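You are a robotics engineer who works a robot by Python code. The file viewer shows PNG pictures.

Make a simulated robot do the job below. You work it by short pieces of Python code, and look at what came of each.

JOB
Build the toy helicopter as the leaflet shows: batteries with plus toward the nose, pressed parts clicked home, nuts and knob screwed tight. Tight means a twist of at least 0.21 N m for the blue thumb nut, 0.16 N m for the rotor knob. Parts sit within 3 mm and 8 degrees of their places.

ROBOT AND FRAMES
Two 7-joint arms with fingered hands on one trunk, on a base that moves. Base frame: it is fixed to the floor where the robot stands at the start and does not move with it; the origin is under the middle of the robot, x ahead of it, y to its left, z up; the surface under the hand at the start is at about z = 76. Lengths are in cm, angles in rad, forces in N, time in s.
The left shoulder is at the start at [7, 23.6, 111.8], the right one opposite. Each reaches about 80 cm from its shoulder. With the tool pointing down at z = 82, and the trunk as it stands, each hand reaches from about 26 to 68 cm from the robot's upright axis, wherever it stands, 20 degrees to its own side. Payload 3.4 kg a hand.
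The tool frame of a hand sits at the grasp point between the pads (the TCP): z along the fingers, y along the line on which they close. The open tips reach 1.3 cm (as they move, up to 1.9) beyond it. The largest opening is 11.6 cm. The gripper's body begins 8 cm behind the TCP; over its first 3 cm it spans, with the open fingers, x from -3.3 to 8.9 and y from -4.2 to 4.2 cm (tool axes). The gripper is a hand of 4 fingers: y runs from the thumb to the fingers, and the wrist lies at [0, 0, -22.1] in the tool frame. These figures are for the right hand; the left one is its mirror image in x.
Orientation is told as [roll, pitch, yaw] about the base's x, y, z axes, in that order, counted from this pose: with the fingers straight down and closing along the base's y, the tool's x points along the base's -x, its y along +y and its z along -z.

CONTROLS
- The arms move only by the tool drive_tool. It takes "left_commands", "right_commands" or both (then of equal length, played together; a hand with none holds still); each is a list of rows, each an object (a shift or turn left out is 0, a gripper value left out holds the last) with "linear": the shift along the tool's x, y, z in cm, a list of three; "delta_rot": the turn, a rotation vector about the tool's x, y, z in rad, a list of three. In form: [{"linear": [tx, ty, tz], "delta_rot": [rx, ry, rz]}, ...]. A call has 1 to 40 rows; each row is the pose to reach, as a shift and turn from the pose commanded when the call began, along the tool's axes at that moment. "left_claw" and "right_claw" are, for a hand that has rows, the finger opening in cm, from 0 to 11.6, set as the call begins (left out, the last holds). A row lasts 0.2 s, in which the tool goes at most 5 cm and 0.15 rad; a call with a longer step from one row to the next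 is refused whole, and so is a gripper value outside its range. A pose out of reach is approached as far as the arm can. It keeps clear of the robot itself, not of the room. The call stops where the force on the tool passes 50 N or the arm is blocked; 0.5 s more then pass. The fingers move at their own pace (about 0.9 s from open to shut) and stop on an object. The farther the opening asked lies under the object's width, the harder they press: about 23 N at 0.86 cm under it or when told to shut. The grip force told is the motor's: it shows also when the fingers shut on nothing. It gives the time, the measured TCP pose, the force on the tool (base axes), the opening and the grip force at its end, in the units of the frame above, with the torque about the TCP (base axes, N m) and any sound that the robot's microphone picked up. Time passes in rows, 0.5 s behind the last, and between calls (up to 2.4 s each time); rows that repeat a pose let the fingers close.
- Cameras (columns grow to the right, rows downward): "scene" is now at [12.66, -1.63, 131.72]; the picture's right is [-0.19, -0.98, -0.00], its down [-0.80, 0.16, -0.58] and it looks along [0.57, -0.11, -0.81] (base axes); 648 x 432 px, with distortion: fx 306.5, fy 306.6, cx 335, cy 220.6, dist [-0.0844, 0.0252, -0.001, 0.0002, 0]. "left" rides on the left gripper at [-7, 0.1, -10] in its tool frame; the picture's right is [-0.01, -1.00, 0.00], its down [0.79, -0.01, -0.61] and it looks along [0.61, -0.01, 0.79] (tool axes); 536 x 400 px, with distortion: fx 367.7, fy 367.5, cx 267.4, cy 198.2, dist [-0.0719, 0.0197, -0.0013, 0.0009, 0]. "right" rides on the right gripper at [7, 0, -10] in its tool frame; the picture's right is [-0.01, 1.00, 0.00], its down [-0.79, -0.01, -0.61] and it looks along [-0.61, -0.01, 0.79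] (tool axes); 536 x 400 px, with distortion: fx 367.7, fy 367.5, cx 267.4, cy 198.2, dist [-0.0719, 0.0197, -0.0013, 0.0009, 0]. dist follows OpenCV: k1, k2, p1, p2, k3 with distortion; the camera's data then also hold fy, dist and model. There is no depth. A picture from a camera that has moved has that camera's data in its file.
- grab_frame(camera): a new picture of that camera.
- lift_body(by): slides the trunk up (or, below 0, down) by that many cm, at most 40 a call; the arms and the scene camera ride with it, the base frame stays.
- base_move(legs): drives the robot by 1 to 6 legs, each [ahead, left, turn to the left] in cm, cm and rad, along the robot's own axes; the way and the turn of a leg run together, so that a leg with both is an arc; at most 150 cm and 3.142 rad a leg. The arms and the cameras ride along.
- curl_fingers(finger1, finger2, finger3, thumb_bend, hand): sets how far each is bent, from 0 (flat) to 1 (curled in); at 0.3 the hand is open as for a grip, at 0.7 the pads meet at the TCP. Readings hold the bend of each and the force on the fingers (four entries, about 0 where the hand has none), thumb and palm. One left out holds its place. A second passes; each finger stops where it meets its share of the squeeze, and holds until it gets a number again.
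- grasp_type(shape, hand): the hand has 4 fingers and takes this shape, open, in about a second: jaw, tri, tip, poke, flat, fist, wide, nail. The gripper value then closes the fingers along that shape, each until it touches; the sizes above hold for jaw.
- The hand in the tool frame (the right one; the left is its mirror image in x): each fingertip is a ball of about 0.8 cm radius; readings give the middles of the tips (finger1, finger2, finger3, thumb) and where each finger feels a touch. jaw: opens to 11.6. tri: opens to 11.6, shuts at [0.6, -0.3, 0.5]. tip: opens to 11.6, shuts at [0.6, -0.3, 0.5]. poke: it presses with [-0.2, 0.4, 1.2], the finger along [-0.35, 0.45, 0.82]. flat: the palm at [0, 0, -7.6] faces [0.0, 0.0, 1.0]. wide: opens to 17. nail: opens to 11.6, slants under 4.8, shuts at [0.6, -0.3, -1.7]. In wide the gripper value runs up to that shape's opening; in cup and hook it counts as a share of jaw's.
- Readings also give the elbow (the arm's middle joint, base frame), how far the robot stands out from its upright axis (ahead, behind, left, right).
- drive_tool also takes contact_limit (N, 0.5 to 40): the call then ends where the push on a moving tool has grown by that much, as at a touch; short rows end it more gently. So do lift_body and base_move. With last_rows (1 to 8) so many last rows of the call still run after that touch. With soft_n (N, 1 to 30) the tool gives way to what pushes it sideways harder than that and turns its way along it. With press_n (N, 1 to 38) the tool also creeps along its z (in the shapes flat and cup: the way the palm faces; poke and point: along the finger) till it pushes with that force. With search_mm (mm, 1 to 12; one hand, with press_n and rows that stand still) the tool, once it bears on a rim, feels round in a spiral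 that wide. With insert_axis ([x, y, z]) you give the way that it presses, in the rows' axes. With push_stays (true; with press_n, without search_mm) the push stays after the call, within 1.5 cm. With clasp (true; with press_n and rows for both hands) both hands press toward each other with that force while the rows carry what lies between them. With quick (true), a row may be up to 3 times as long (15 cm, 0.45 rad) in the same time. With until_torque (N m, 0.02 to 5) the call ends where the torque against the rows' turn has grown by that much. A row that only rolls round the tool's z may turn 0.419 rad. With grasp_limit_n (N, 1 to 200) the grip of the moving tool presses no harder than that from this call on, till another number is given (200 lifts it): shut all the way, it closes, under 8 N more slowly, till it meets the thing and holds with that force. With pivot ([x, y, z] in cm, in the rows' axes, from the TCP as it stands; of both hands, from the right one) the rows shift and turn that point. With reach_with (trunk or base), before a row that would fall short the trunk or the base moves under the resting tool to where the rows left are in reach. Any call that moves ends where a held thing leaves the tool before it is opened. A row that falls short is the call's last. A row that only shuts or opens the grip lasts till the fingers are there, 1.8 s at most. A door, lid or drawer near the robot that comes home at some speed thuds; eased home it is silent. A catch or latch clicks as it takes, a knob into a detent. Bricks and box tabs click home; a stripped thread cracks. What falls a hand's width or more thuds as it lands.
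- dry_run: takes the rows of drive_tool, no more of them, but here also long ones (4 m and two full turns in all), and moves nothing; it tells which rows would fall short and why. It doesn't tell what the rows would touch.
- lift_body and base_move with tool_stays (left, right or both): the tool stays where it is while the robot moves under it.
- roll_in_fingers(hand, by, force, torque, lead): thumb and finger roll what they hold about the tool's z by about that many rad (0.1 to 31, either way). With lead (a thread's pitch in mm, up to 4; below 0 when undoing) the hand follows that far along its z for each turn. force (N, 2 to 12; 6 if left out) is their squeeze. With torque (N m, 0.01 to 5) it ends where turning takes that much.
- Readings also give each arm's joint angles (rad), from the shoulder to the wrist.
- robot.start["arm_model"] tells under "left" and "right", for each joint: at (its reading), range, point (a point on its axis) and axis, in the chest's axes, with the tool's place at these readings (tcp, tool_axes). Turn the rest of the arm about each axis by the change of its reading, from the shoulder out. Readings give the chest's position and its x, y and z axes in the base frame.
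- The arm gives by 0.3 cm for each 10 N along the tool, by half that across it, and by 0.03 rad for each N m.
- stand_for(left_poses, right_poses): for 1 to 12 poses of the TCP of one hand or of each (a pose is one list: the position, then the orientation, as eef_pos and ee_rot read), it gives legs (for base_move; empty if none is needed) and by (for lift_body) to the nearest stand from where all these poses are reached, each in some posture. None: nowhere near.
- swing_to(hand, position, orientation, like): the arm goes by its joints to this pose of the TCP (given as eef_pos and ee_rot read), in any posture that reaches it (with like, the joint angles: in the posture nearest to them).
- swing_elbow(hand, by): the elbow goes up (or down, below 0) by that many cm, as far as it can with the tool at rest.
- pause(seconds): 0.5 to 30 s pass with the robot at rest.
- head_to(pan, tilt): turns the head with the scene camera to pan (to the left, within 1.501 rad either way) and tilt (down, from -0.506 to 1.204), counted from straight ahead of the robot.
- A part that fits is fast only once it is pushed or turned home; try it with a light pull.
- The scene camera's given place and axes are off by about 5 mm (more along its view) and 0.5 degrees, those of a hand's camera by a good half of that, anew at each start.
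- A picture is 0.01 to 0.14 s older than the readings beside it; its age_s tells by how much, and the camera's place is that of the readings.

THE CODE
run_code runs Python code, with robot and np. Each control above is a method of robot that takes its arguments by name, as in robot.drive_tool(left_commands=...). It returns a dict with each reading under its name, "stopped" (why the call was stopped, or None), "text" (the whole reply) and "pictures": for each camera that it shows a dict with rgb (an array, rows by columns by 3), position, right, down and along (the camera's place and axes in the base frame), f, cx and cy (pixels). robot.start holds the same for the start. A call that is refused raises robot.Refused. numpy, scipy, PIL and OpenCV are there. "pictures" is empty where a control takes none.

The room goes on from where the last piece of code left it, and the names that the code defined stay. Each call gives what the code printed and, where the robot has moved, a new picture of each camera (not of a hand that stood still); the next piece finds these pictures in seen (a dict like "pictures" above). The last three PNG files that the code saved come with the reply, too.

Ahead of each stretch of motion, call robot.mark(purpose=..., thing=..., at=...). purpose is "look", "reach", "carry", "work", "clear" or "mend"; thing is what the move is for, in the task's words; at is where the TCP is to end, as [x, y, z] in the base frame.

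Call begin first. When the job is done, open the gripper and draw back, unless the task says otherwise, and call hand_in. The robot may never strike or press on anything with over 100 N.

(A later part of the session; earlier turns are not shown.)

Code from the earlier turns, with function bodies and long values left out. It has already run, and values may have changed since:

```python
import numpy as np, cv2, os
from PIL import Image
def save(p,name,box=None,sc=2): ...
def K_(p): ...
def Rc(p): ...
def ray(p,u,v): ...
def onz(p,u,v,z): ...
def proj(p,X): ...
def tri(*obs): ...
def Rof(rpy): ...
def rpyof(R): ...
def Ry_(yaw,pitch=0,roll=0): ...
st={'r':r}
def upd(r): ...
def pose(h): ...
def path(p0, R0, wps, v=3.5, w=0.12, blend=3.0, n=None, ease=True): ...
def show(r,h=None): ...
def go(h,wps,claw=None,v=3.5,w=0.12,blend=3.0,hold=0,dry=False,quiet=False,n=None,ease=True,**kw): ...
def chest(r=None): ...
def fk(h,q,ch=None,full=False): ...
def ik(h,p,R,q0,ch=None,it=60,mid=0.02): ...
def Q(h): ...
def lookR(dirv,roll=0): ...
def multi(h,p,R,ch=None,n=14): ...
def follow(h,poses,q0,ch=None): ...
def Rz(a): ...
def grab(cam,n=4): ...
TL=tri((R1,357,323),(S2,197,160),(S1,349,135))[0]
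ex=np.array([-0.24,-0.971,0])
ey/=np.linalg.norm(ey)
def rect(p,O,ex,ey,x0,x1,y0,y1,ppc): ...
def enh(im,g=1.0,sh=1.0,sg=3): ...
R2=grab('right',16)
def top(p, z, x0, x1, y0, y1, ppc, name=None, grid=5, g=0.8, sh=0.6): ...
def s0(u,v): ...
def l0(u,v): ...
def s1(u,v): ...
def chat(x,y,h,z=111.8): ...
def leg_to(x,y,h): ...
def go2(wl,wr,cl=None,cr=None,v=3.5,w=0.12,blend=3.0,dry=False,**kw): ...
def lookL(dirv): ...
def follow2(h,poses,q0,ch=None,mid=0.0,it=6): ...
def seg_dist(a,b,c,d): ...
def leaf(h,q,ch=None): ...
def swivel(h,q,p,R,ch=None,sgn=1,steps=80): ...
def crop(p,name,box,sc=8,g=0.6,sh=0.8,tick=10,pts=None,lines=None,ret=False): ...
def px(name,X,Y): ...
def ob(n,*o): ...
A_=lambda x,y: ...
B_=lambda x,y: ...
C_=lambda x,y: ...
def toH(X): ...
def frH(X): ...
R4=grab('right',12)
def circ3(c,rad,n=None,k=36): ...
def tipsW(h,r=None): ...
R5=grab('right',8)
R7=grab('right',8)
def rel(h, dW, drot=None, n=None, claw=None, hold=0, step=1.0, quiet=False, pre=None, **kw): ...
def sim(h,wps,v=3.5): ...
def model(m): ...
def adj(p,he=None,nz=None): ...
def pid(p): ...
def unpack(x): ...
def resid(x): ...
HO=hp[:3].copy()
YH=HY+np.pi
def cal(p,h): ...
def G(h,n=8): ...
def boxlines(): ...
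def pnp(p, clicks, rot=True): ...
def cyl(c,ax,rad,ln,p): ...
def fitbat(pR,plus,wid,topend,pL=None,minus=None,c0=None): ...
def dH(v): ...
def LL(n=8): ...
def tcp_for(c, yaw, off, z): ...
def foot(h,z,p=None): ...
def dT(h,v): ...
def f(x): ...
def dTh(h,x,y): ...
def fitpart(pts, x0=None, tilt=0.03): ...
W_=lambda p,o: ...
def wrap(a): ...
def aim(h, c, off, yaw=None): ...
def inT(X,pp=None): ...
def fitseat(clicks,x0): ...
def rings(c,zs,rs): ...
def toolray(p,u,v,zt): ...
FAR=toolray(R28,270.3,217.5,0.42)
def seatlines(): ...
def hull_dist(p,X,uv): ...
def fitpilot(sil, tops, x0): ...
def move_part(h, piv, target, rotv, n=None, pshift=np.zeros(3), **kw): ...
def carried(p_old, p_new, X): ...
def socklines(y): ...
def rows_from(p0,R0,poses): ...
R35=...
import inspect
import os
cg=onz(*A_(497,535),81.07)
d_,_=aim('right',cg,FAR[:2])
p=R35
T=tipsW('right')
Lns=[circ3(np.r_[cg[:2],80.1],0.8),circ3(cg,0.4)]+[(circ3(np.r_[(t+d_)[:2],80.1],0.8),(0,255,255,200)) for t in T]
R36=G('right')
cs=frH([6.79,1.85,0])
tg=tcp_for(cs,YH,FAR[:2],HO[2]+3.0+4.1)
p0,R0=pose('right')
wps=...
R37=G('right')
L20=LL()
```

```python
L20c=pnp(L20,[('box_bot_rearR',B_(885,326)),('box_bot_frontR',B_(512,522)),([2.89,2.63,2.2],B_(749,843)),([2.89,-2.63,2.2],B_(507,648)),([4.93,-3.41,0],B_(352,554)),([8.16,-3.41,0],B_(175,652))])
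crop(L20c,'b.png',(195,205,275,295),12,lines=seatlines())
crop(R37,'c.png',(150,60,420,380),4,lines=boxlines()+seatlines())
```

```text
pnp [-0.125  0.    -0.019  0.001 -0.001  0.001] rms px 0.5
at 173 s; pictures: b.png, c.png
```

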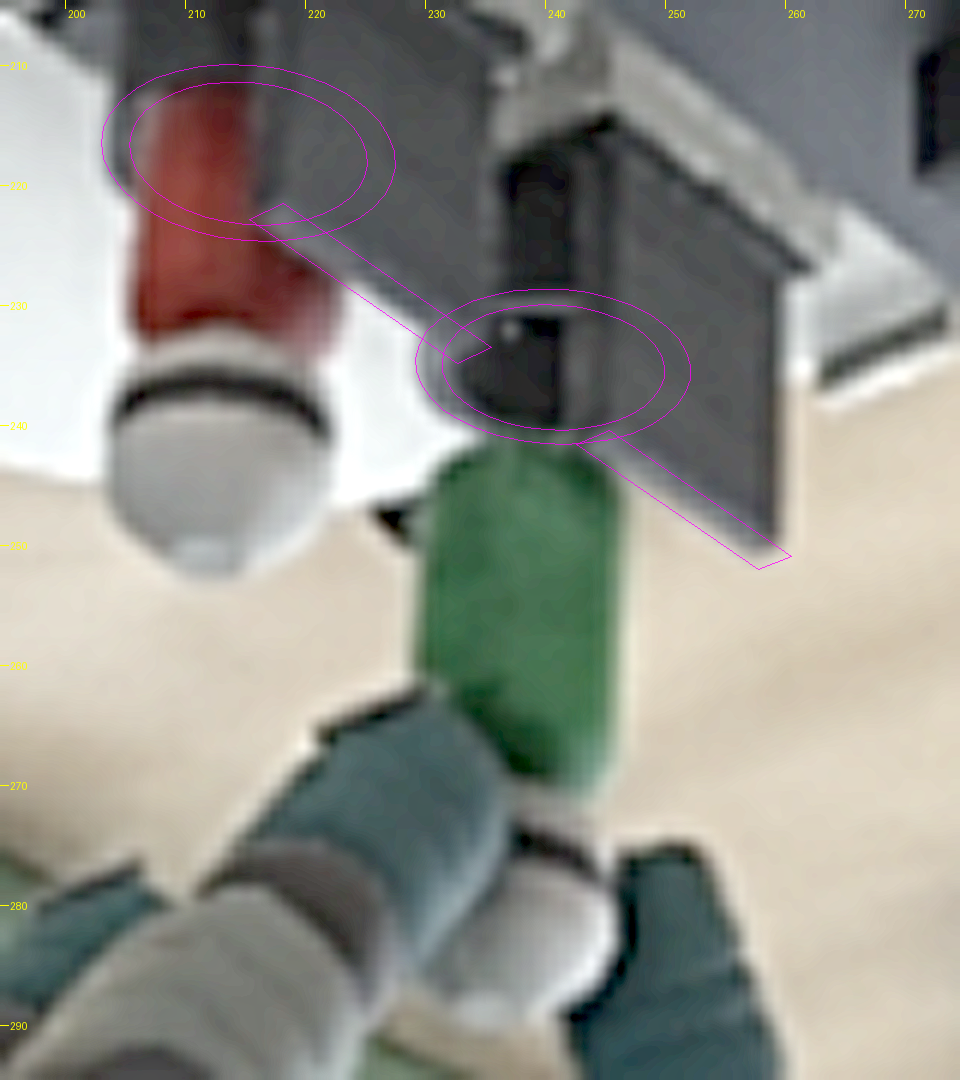

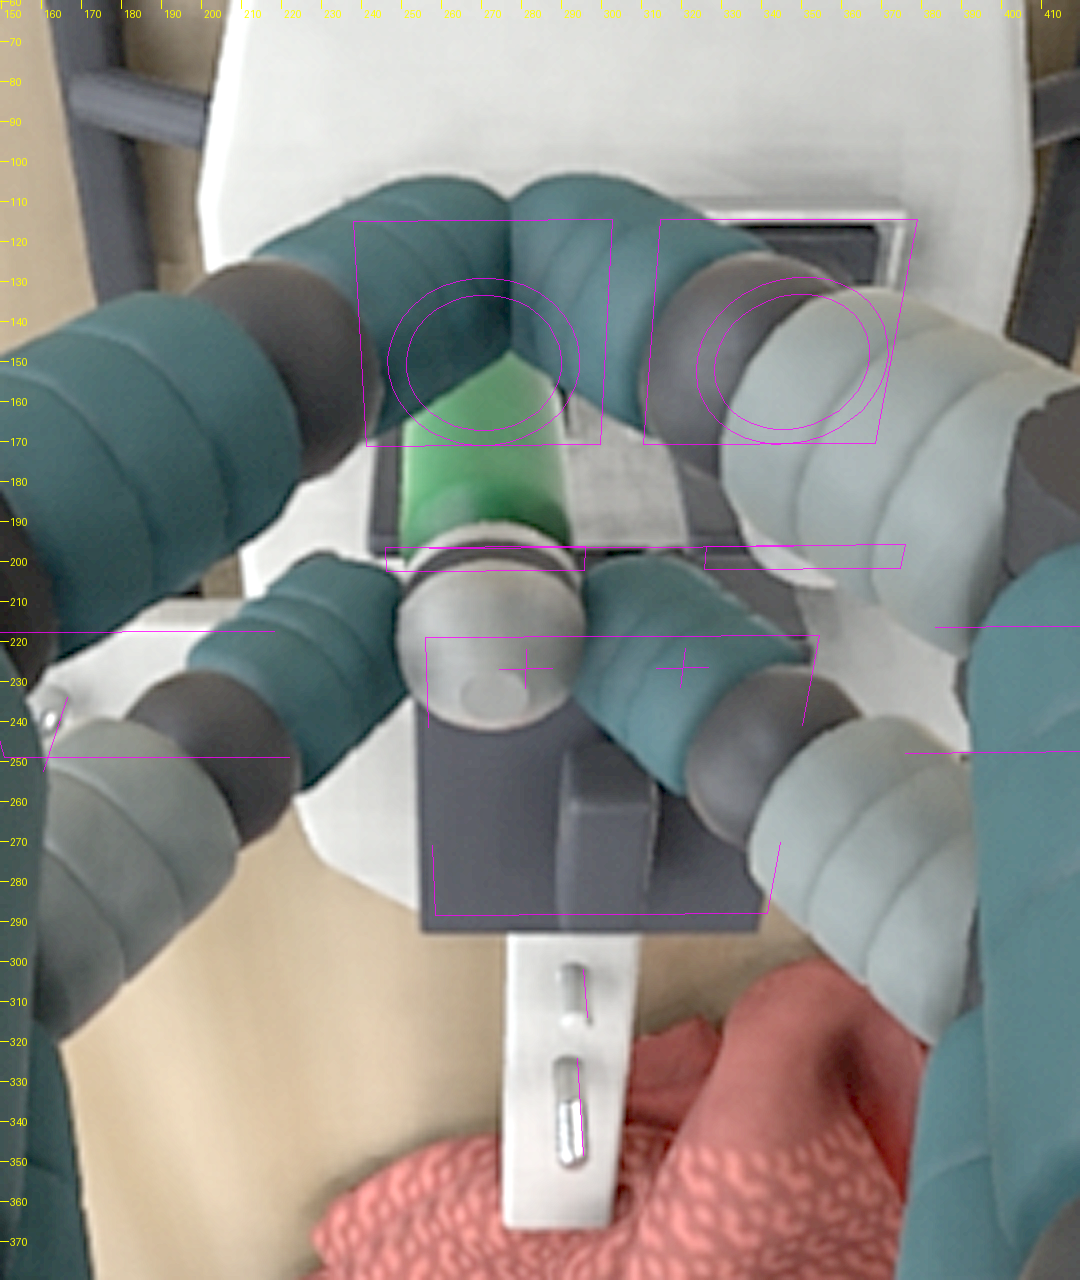

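```python
R37c=pnp(R37,[([-2.89,2.63,2.2],C_(421,932)),([-2.89,-2.63,2.2],C_(758,932)),([8.16,-3.41,0.43],C_(906,212)),([-16.36,1.24,0],C_(503,1229)),([-16.36,-1.24,0],C_(611,1229))])
def re(p,c): return (p,)+tuple(c[1:])
sil=[re(L20c,B_(*c)) for c in [(424,520),(414,650),(630,520),(620,700),(520,436),(450,462),(600,462)]]+[re(R37c,A_(*c)) for c in [(423,340),(420,480),(690,260),(712,420)]]
tops=[(4.63,re(R37c,A_(584,797))),(4.63,re(L20c,B_(488,1010)))]
b,ax=fitpilot(sil,tops,[6.79,1.85,2.9])
print(toH(b+ax*4.63))
crop(L20c,'b.png',(195,205,275,295),10,lines=seatlines()+[(circ3(b+ax*h_,r_,ax),(0,255,255,200)) for h_,r_ in [(0,.84),(2.3,.84),(3.7,.93),(4.63,.35)]])
crop(R37c,'a.png',(190,120,350,280),6,lines=seatlines()+[(circ3(b+ax*h_,r_,ax),(0,255,255,200)) for h_,r_ in [(0,.84),(2.3,.84),(3.7,.93),(4.63,.35)]])
```

```text
pnp [-0.173  0.214 -0.223  0.001 -0.    -0.   ] rms px 0.39
base [6.876 1.684 2.816] tilt [0.019 0.005] [ 0.4  0.6 -0.2 -0.3 -0.2  0.7  0.2 -0.4 -0.2 -0.8 -0.4 -0.1  0.1 -0.2 -0.2]
[6.898 1.595 7.445]
at 173 s; pictures: b.png, a.png
```

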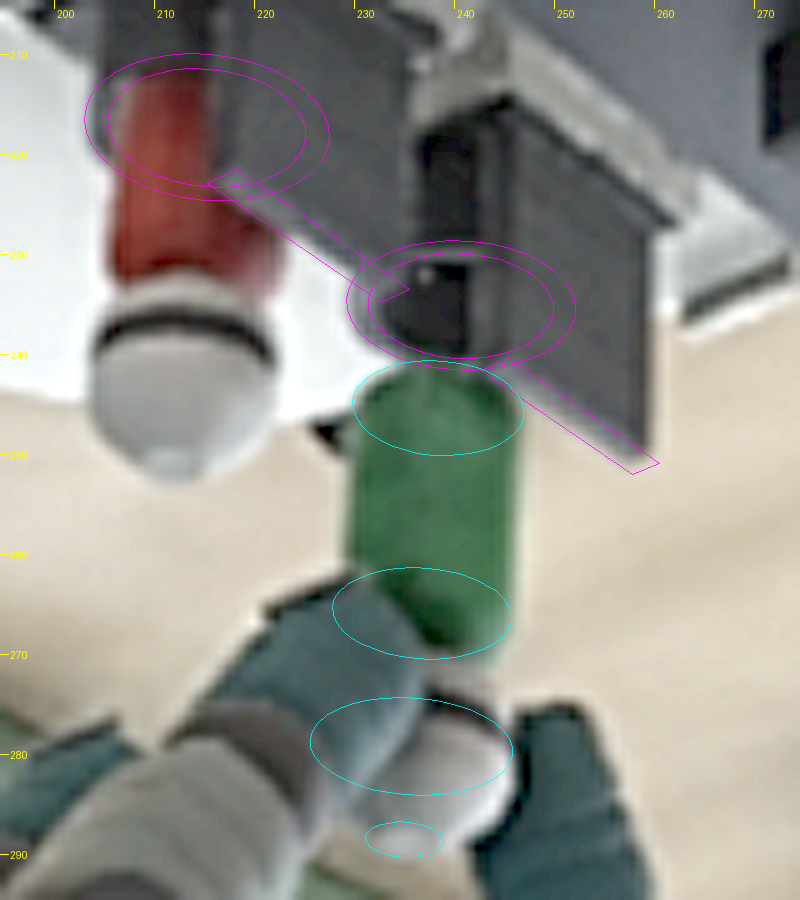

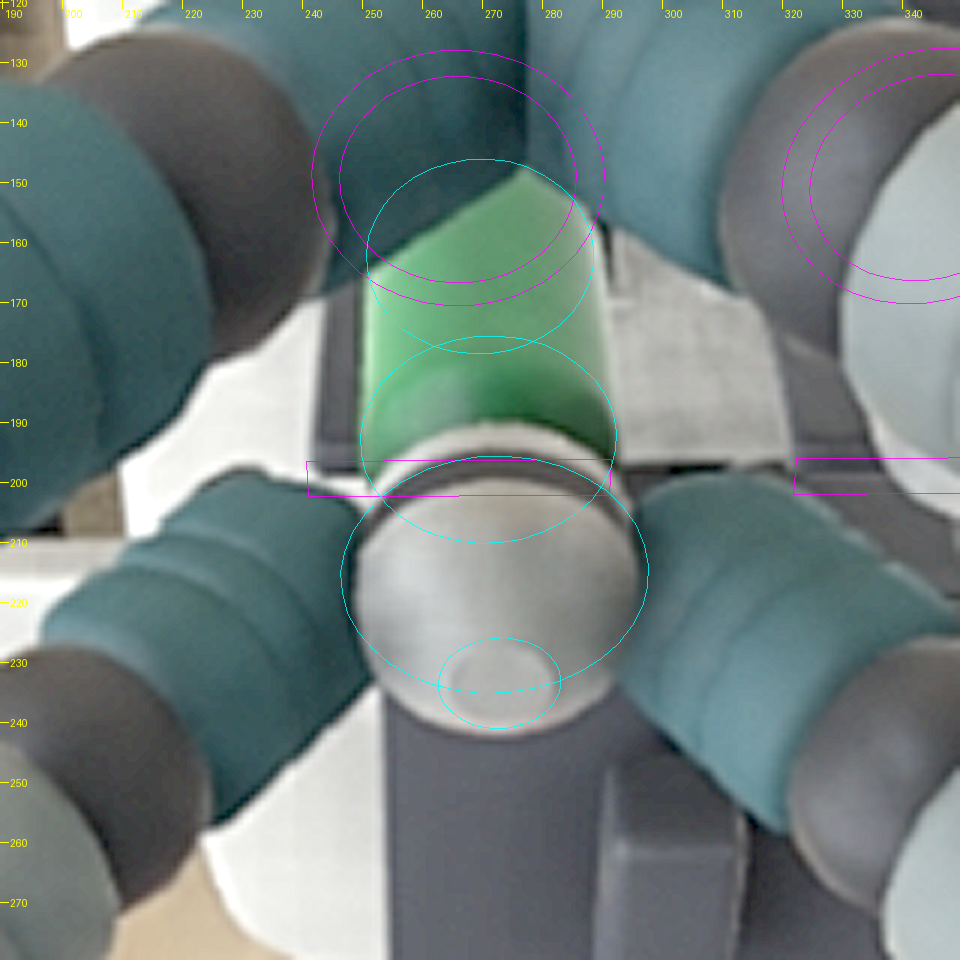

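```python
d=frH([6.79,1.85,1.0])-b;print(d)
r=rel('right',d,n=3,pre=[d[0],d[1],-0.5],contact_limit=4)
L21=LL();L21c=adj(L21,None,np.array([-0.125,0,-0.019,0.001,-0.001,0.001]));L21c.update({k:L20c[k] for k in ('position','right','down','along')})
crop(L21c,'b.png',(195,205,275,295),10,lines=seatlines())
```

```text
[ 0.183  0.038 -1.816]
right pos [45.2, 1.36, 84.53] rot [0.0, 0.003, 1.306] F [0.1, -0.2, -0.4] T [0.0, 0.0, 0.01] w 0.18 gf 10.1
  t 174.2 stopped: None ["right joints allow a turn about the tool's z of: [1.222, -5.061]"]
  tips [[1.86, 0.77, 0.35], [-1.82, 1.36, 0.35], [-1.9, -1.31, 0.42], [1.95, -0.28, 0.44]] ff [0.1, 8.1, 8.2, 0.0, 0.0, 0.1]
at 174 s; pictures: scene, right, b.png
```

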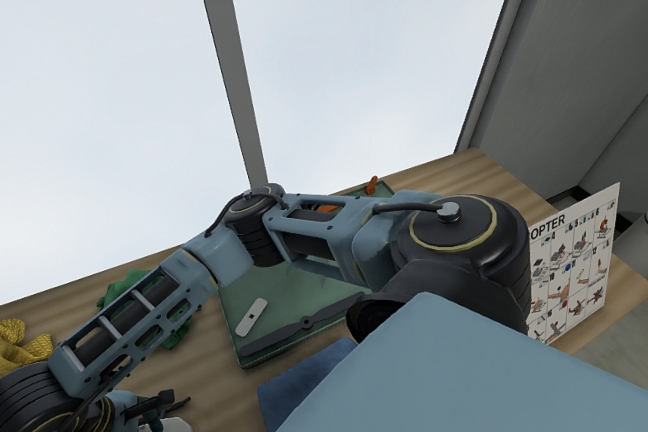

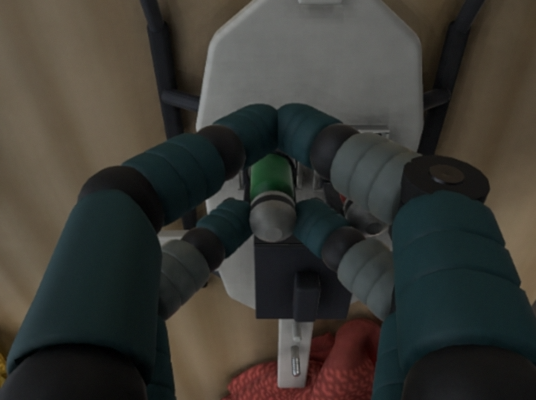

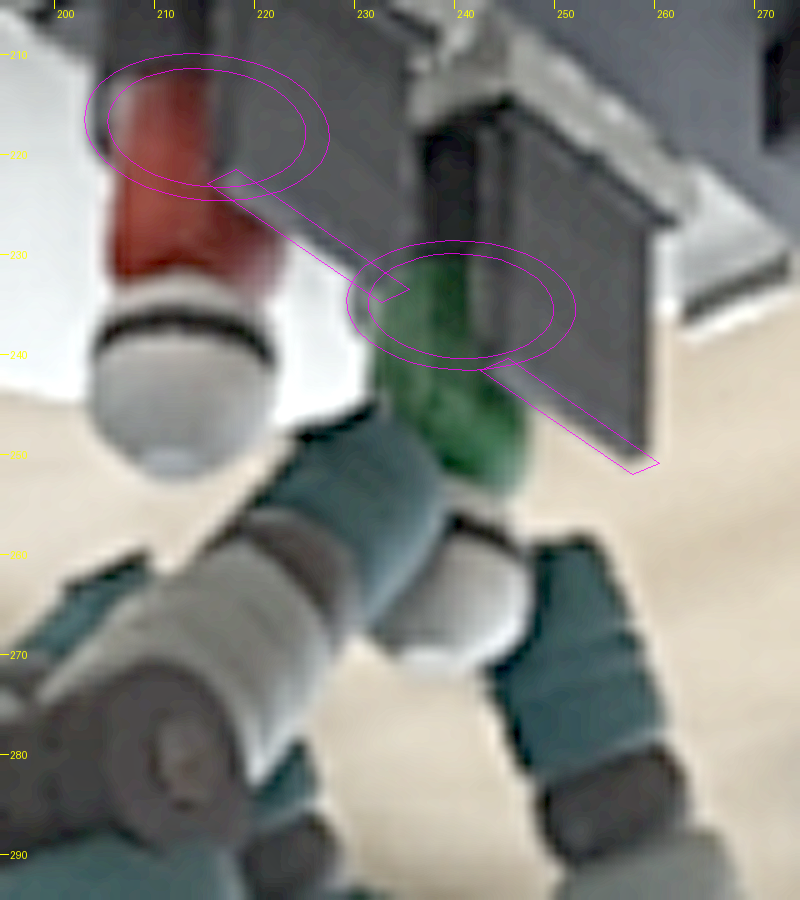

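```python
sc_=np.array([51.5,-60.2,83])
ims=[]
for n in ['R0c','R1c','R3c','R4','R5','R6','R7','R12','R16','R20','R28','R35','R36']:
    p=globals()[n];uv=proj(p,sc_);dist=np.linalg.norm(p['position']-sc_)
    print(n,p['position'].round(1),uv.round(0),round(dist,1),round(float((sc_-p['position'])@p['along']),1))
```

```text
R0c [ 26.3 -36.4 117.6] [ 69. 195.] 49.0 42.9
R1c [  7.6 -44.  117.4] [300. 307.] 58.1 55.5
R3c [ 55.8 -58.8 118.8] [ 266. -148.] 36.1 25.6
R4 [ 35.2 -62.8 104.9] [242. 195.] 27.4 27.4
R5 [ 35.5 -62.7 102.2] [242. 215.] 25.1 25.0
R6 [ 38.4 -61.8 105.5] [242. 152.] 26.1 25.9
R7 [ 35.6 -62.4  90.9] [224. 379.] 17.9 15.9
R12 [ 75.4 -47.1  91.4] [31720. -8220.] 28.5 5.2
R16 [ 74.2 -27.1  91.5] [3760.  298.] 41.0 11.6
R20 [ 65.7 -22.3  93.6] [270. 474.] 41.8 32.9
R28 [ 67.5 -16.3  94.1] [372. 480.] 48.1 36.5
R35 [ 56.1 -77.8  95. ] [693. 151.] 21.8 13.7
R36 [ 56.5 -77.9  90.6] [874. 215.] 19.9 10.0
at 174 s; pictures: none, as the robot has not moved
```

```python
crop(R5,'a.png',(90,90,420,330),4)
crop(R7,'b.png',(60,200,400,400),4)
print(TL,ex,ey)
Image.fromarray(enh(rect(R2,TL,ex,ey,0,42,0,27,36),0.9,0.8,2)).save('c.png')
```

```text
[ 29.884 -48.069 102.645] [-0.24  -0.971  0.   ] [-0.465  0.108 -0.879]
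at 174 s; pictures: a.png, b.png, c.png
```

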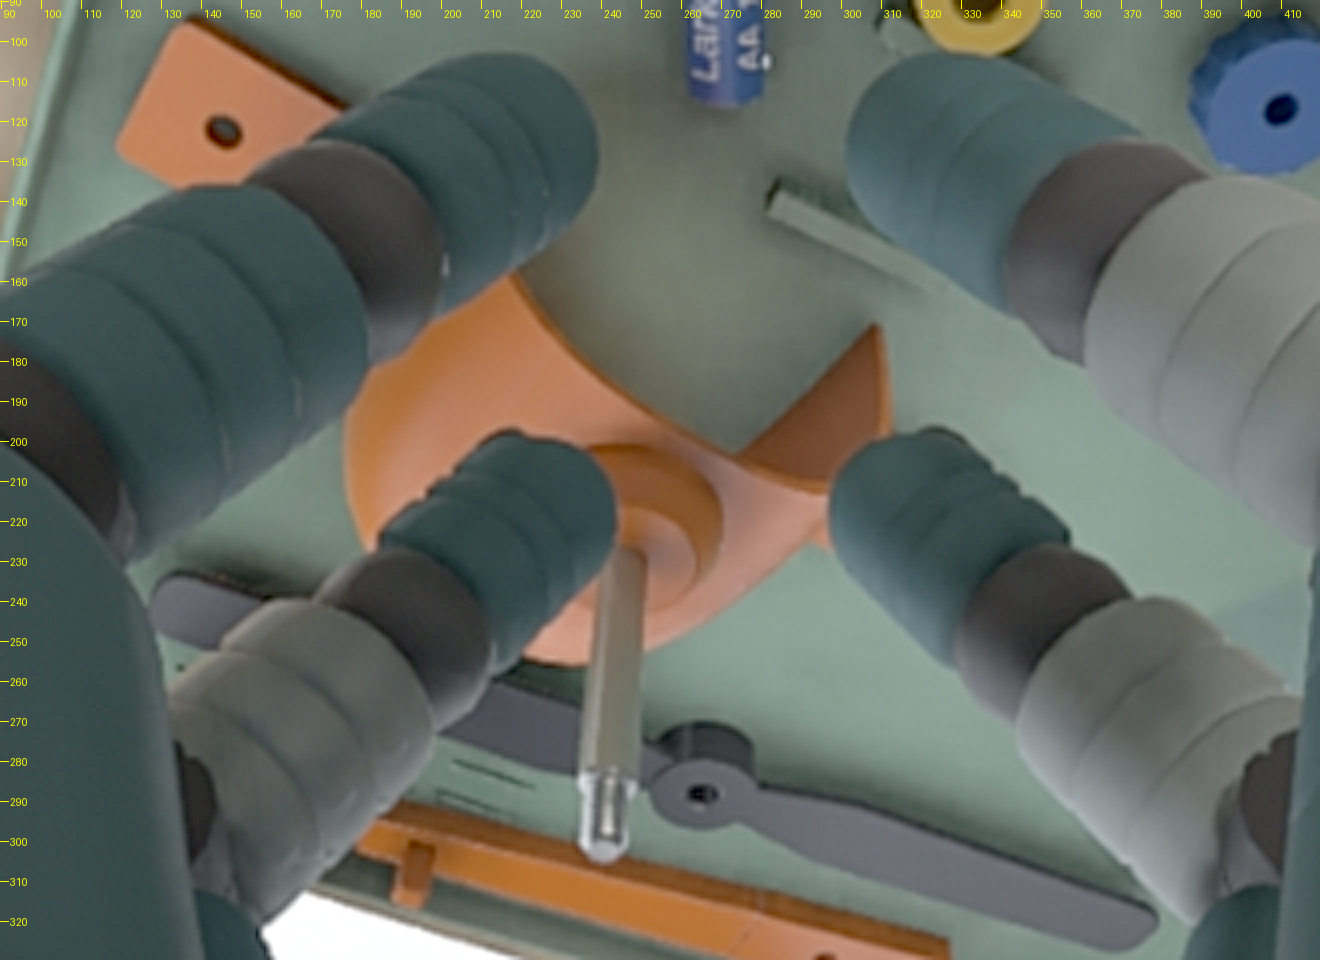

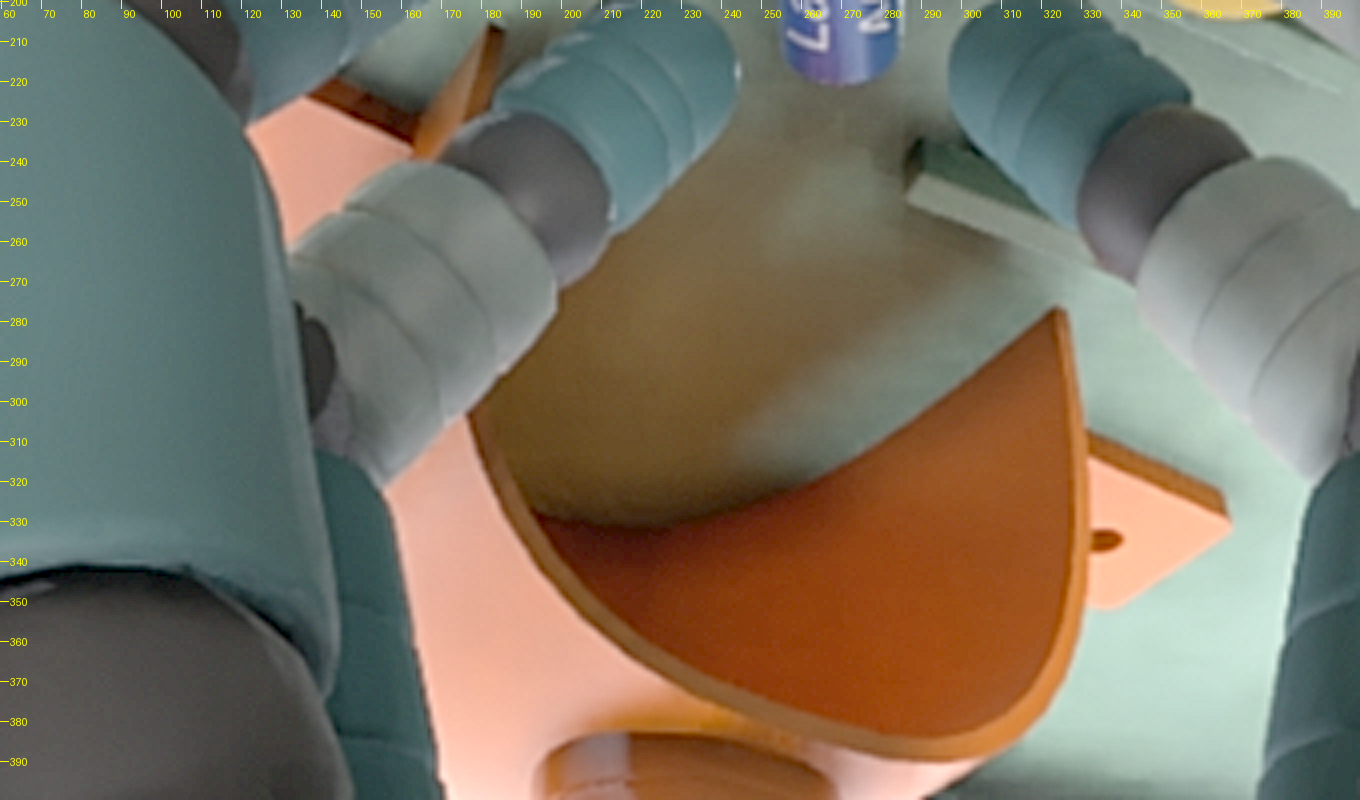

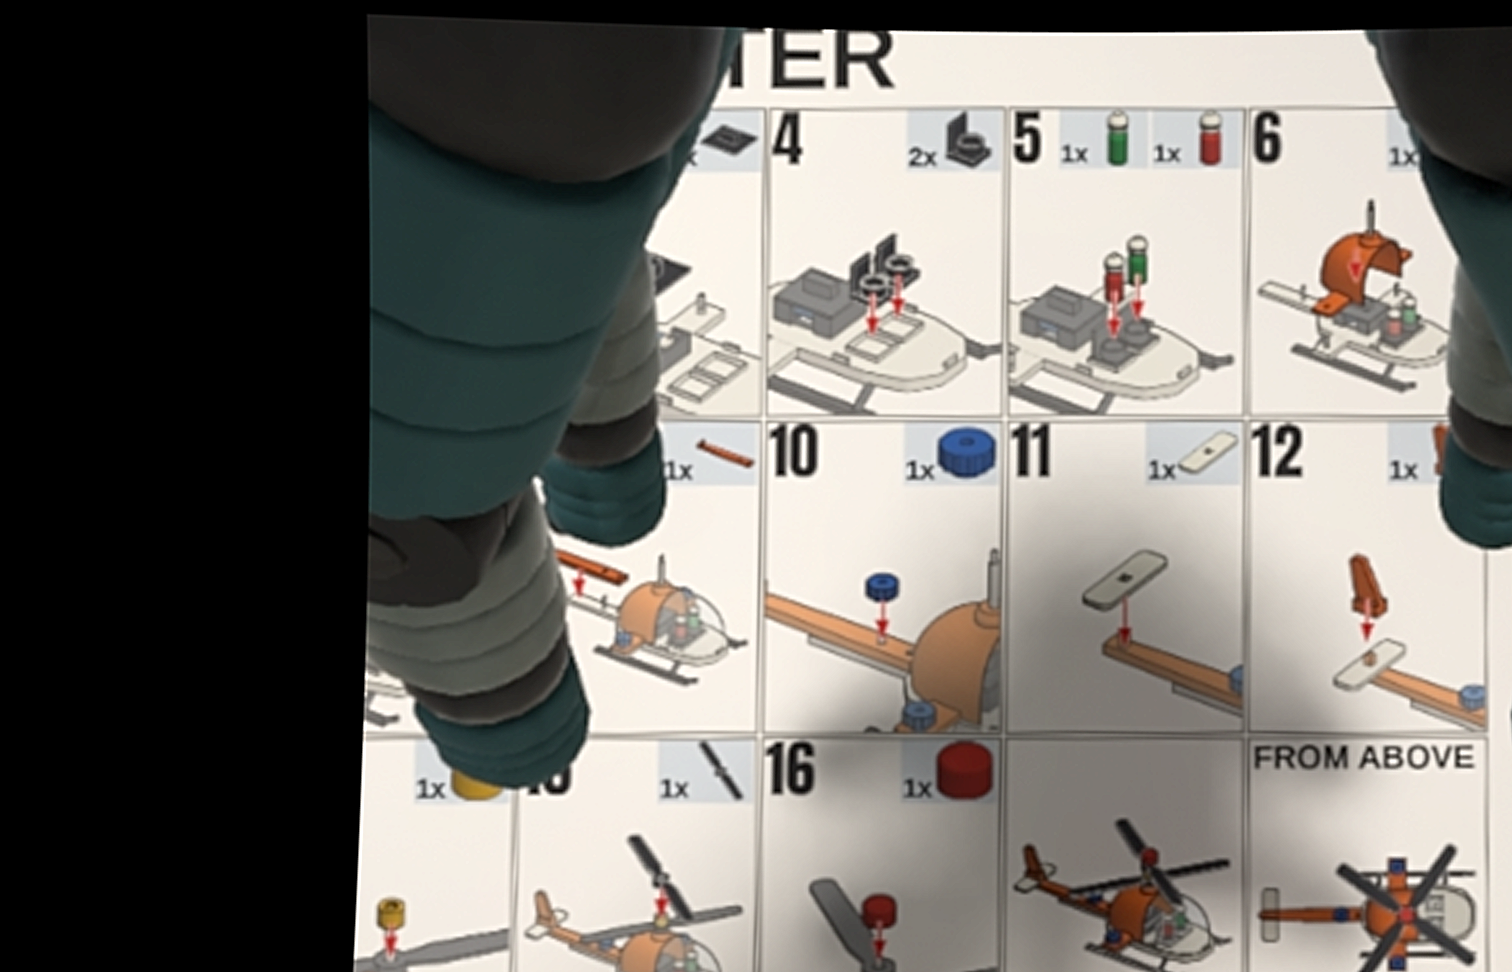

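```python
def go(h,wps,claw=None,v=3.5,w=0.12,blend=3.0,hold=0,dry=False,quiet=False,n=None,ease=True,wait=0,**kw):
    p0,R0=pose(h); ps=path(p0,R0,wps,v,w,blend,n,ease); ps=[(p0,R0)]*wait+ps+[ps[-1]]*hold
    rows=rows_from(p0,R0,ps)
    a={h+'_commands':rows}
    if dry:
        if len(rows)>40: a={h+'_commands':rows[::-1][::int(np.ceil(len(rows)/40))][::-1]}
        d=robot.dry_run(**a); print(len(rows),d['text']); return d
    if claw is not None: a[h+'_claw']=claw
    r=upd(robot.drive_tool(**a,**kw))
    if not quiet: show(r,h)
    return r
import time
mast=np.array([51.1,-60.1,90.1]);YSH=2.771-np.pi
tg=tcp_for(mast,YSH,FAR[:2],93.0);p0,R0=pose('right')
wps=[(p0+[0,0,5],R0),(np.array([47.,-15,93]),Ry_(0.9)),(np.array([50.,-48,95.5]),Ry_(0.0)),(tg,Ry_(YSH))]
sim('right',wps);sim('right',wps+[(tg-[0,0,5.5],Ry_(YSH))])
d=go('right',wps,dry=True)
```

```text
  maxerr 1.77 minmargin 0.02 leaf 16.0 min elbow z 108.3 end [ 1.047  2.272 -1.481  2.057 -1.409  1.14   2.06 ] [ 21.674 -59.955 127.415]
  maxerr 1.75 minmargin 0.02 leaf 16.0 min elbow z 108.3 end [ 1.027  2.174 -1.623  2.009 -1.488  0.988  2.097] [ 23.968 -60.608 126.148]
21 right hand would fall short: row 11, 12, 13, 14, 15 (row 11: joint 4 at its end (1 is at the shoulder); short by 3.1 cm and 0.087 rad; another posture of the arm reaches the last pose; with reach_with the robot looks for a place from which the rows are in reach)
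right fingertips at the last pose, as now bent (base frame): [[47.8, -57.9, 92.4], [51.6, -58.8, 92.4], [50.6, -61.3, 92.4], [47.4, -59.0, 92.4]]
at 174 s; pictures: scene
```

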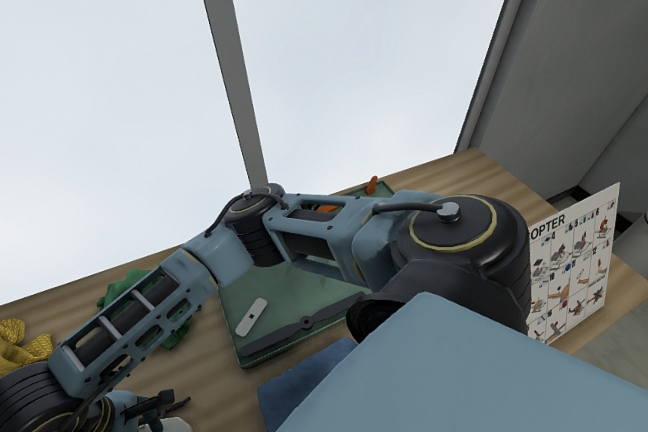

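```python
wps=[(p0+[0,0,5],R0),(np.array([56.,-16,92]),Ry_(0.85)),(np.array([59.,-42,94]),Ry_(0.2)),(tg+[0.5,1,0.8],Ry_(YSH+0.02)),(tg,Ry_(YSH))]
sim('right',wps);sim('right',wps+[(tg-[0,0,5.5],Ry_(YSH))])
d=go('right',wps,dry=True,blend=6)
```

```text
maxerr 0.0 minmargin 0.29 leaf 16.2 min elbow z 108.3 end [ 1.042  2.272 -1.479  2.057 -1.407  1.137  2.06 ] [ 21.707 -59.938 127.491]
  maxerr 0.0 minmargin 0.31 leaf 16.1 min elbow z 108.3 end [ 1.019  2.174 -1.619  2.009 -1.485  0.984  2.097] [ 24.03  -60.588 126.244]
23 every row is in reach
right fingertips at the last pose, as now bent (base frame): [[47.8, -57.9, 92.4], [51.6, -58.8, 92.4], [50.6, -61.3, 92.4], [47.4, -59.0, 92.4]]
at 174 s; pictures: scene
```

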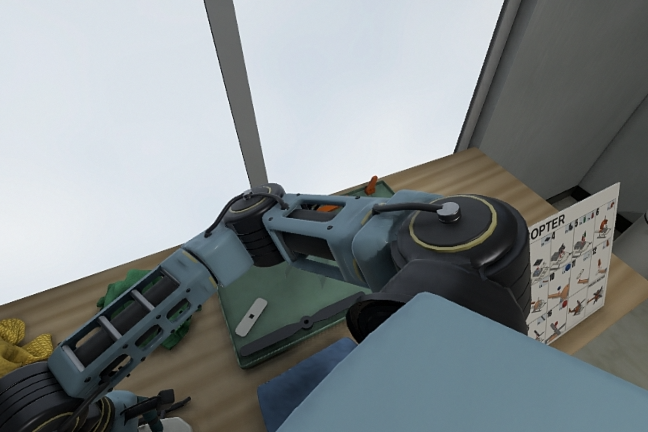

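```python
robot.mark(purpose='clear',thing='green pilot',at=list(map(float,p0+[0,0,4])))
r=go('right',[(p0+[0,0,4],R0)],claw=2.0,wait=2,v=2.0,grasp_limit_n=200)
L22=LL();L22.update({k:L20c[k] for k in ('position','right','down','along')})
crop(L22,'b.png',(195,205,275,295),10,lines=seatlines()+[(circ3(frH([6.79,s*1.85,5.25]),0.35),(0,255,255,200)) for s in (1,-1)])
```

```text
right pos [45.09, 1.55, 88.46] rot [0.0, 0.001, 1.306] F [-0.3, -0.7, 0.8] T [0.0, 0.0, 0.02] w 1.92 gf 0.1
  t 176.4 stopped: None ["right joints allow a turn about the tool's z of: [1.047, -5.061]"]
at 176 s; pictures: scene, right, b.png
```

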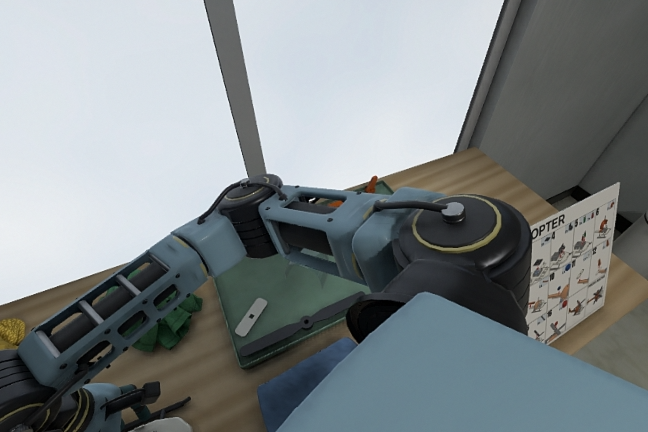

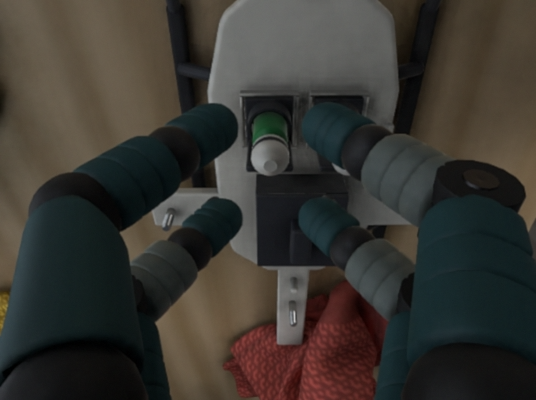

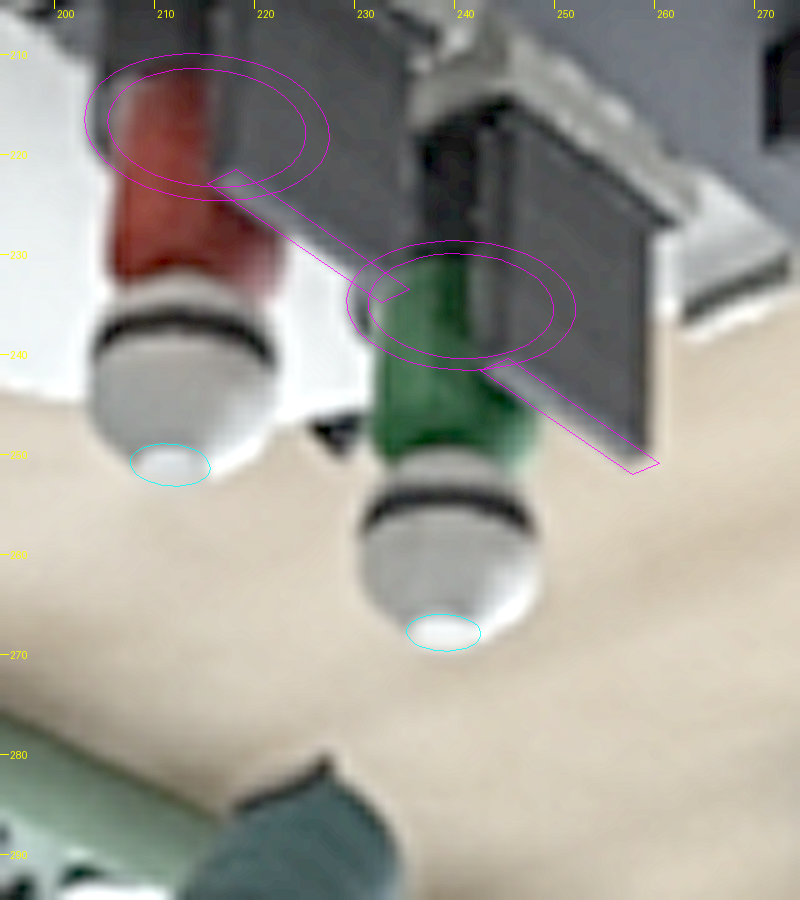

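```python
R38=G('right')
p0,R0=pose('right')
wps=[(np.array([55.,-15,92]),Ry_(0.85)),(np.array([59.,-42,94]),Ry_(0.2)),(tg+[0.5,1,0.8],Ry_(YSH+0.02)),(tg,Ry_(YSH))]
robot.mark(purpose='reach',thing='cabin shell',at=list(map(float,tg-[0,0,5.5])))
r=go('right',wps,blend=6,claw=2.5,hold=1)
print(Q('right'),r['right_elbow'],leaf('right',Q('right')))
R39=G('right');crop(R39,'a.png',(60,20,480,320),3)
```

```text
right pos [49.53, -59.49, 93.03] rot [0.004, 0.0, -0.377] F [-0.3, 0.7, 0.1] T [-0.01, -0.01, 0.02] w 2.42 gf 0.1
  t 181.8 stopped: None ["right joints allow a turn about the tool's z of: [0.873, -5.061]"]
[ 1.056  2.283 -1.478  2.065 -1.407  1.15   2.065] [21.28, -60.34, 127.01] 20.2
at 182 s; pictures: scene, right, a.png
```

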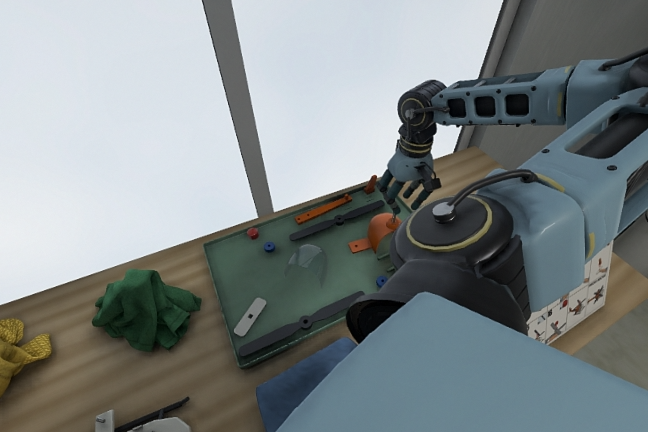

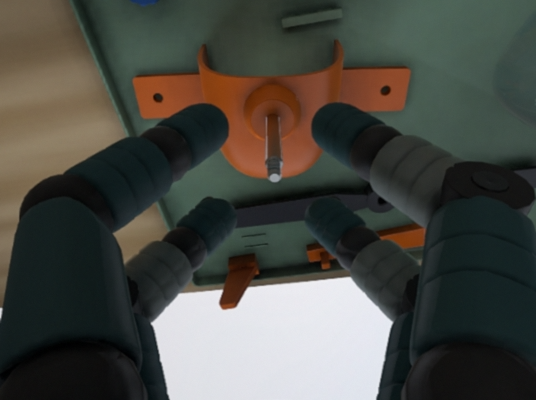

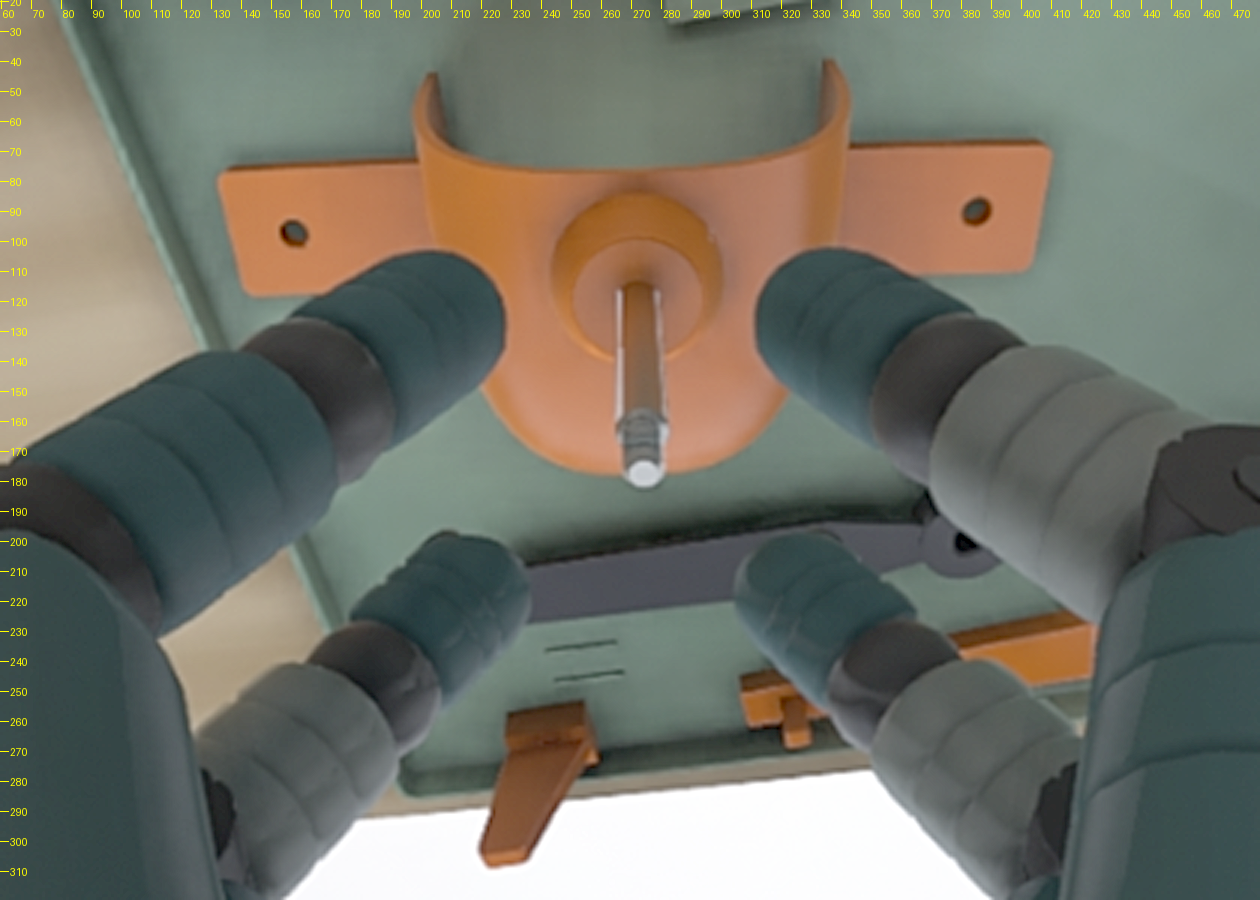

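```python
crop(R39,'b.png',(230,70,320,190),9,sh=0.5)
h1=onz(*A_(293,232),76.9);h2=onz(*A_(976,210),76.9);print(h1,h2,np.linalg.norm(h1-h2),(h1+h2)/2,np.arctan2(*(h2-h1)[1::-1]))
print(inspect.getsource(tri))
print(tri([A_(643,473),(R5,240.6,301.6)]))
```

```text
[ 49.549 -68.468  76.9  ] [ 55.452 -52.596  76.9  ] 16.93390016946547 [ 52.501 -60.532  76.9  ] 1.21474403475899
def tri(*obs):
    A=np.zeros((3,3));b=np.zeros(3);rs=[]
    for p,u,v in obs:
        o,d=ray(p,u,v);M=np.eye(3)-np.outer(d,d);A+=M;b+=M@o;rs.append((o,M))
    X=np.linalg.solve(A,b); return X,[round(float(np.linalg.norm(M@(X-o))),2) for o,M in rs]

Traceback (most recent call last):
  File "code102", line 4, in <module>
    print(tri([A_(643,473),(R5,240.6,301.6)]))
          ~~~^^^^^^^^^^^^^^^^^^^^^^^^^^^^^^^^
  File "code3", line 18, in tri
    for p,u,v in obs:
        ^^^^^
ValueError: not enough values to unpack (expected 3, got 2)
at 182 s; pictures: b.png
```

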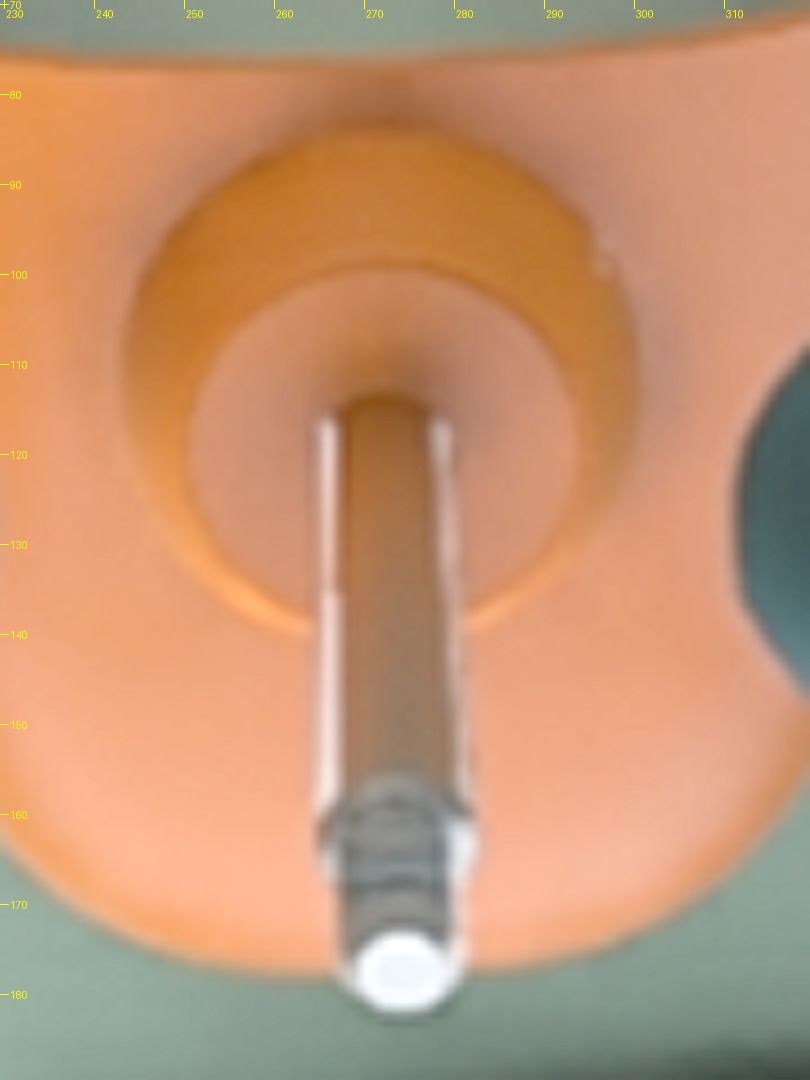

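```python
print(tri(B_(402,972),(R5,240.6,301.6)))
S20=G('scene');crop(S20,'c.png',(340,180,420,270),10)
for z in (84.3,84.6,85): 
    print(z,onz(*B_(383,452),z),np.linalg.norm(onz(*B_(188,452),z)-onz(*B_(578,452),z)))
for z in (88.5,89): print(z,onz(*B_(398,845),z),np.linalg.norm(onz(*B_(318,845),z)-onz(*B_(478,845),z)))
for z in (89.8,90.1,90.4): print(z,onz(*B_(402,972),z),np.linalg.norm(onz(*B_(338,950),z)-onz(*B_(466,950),z)))
crop(R4,'a.png',(170,150,330,300),6)
```

```text
(array([ 51.024, -59.978,  90.431]), [0.03, 0.03])
84.3 [ 51.296 -60.081  84.3  ] 2.405075693046782
84.6 [ 51.164 -60.034  84.6  ] 2.3667924444811903
85 [ 50.988 -59.972  85.   ] 2.315748113060405
88.5 [ 51.526 -60.168  88.5  ] 0.8294761705426269
89 [ 51.234 -60.064  89.   ] 0.8011605204960023
89.8 [ 51.447 -60.145  89.8  ] 0.6184081085455355
90.1 [ 51.257 -60.078  90.1  ] 0.6045081278948976
90.4 [ 51.067 -60.01   90.4  ] 0.5906081472442439
at 182 s; pictures: c.png, a.png
```

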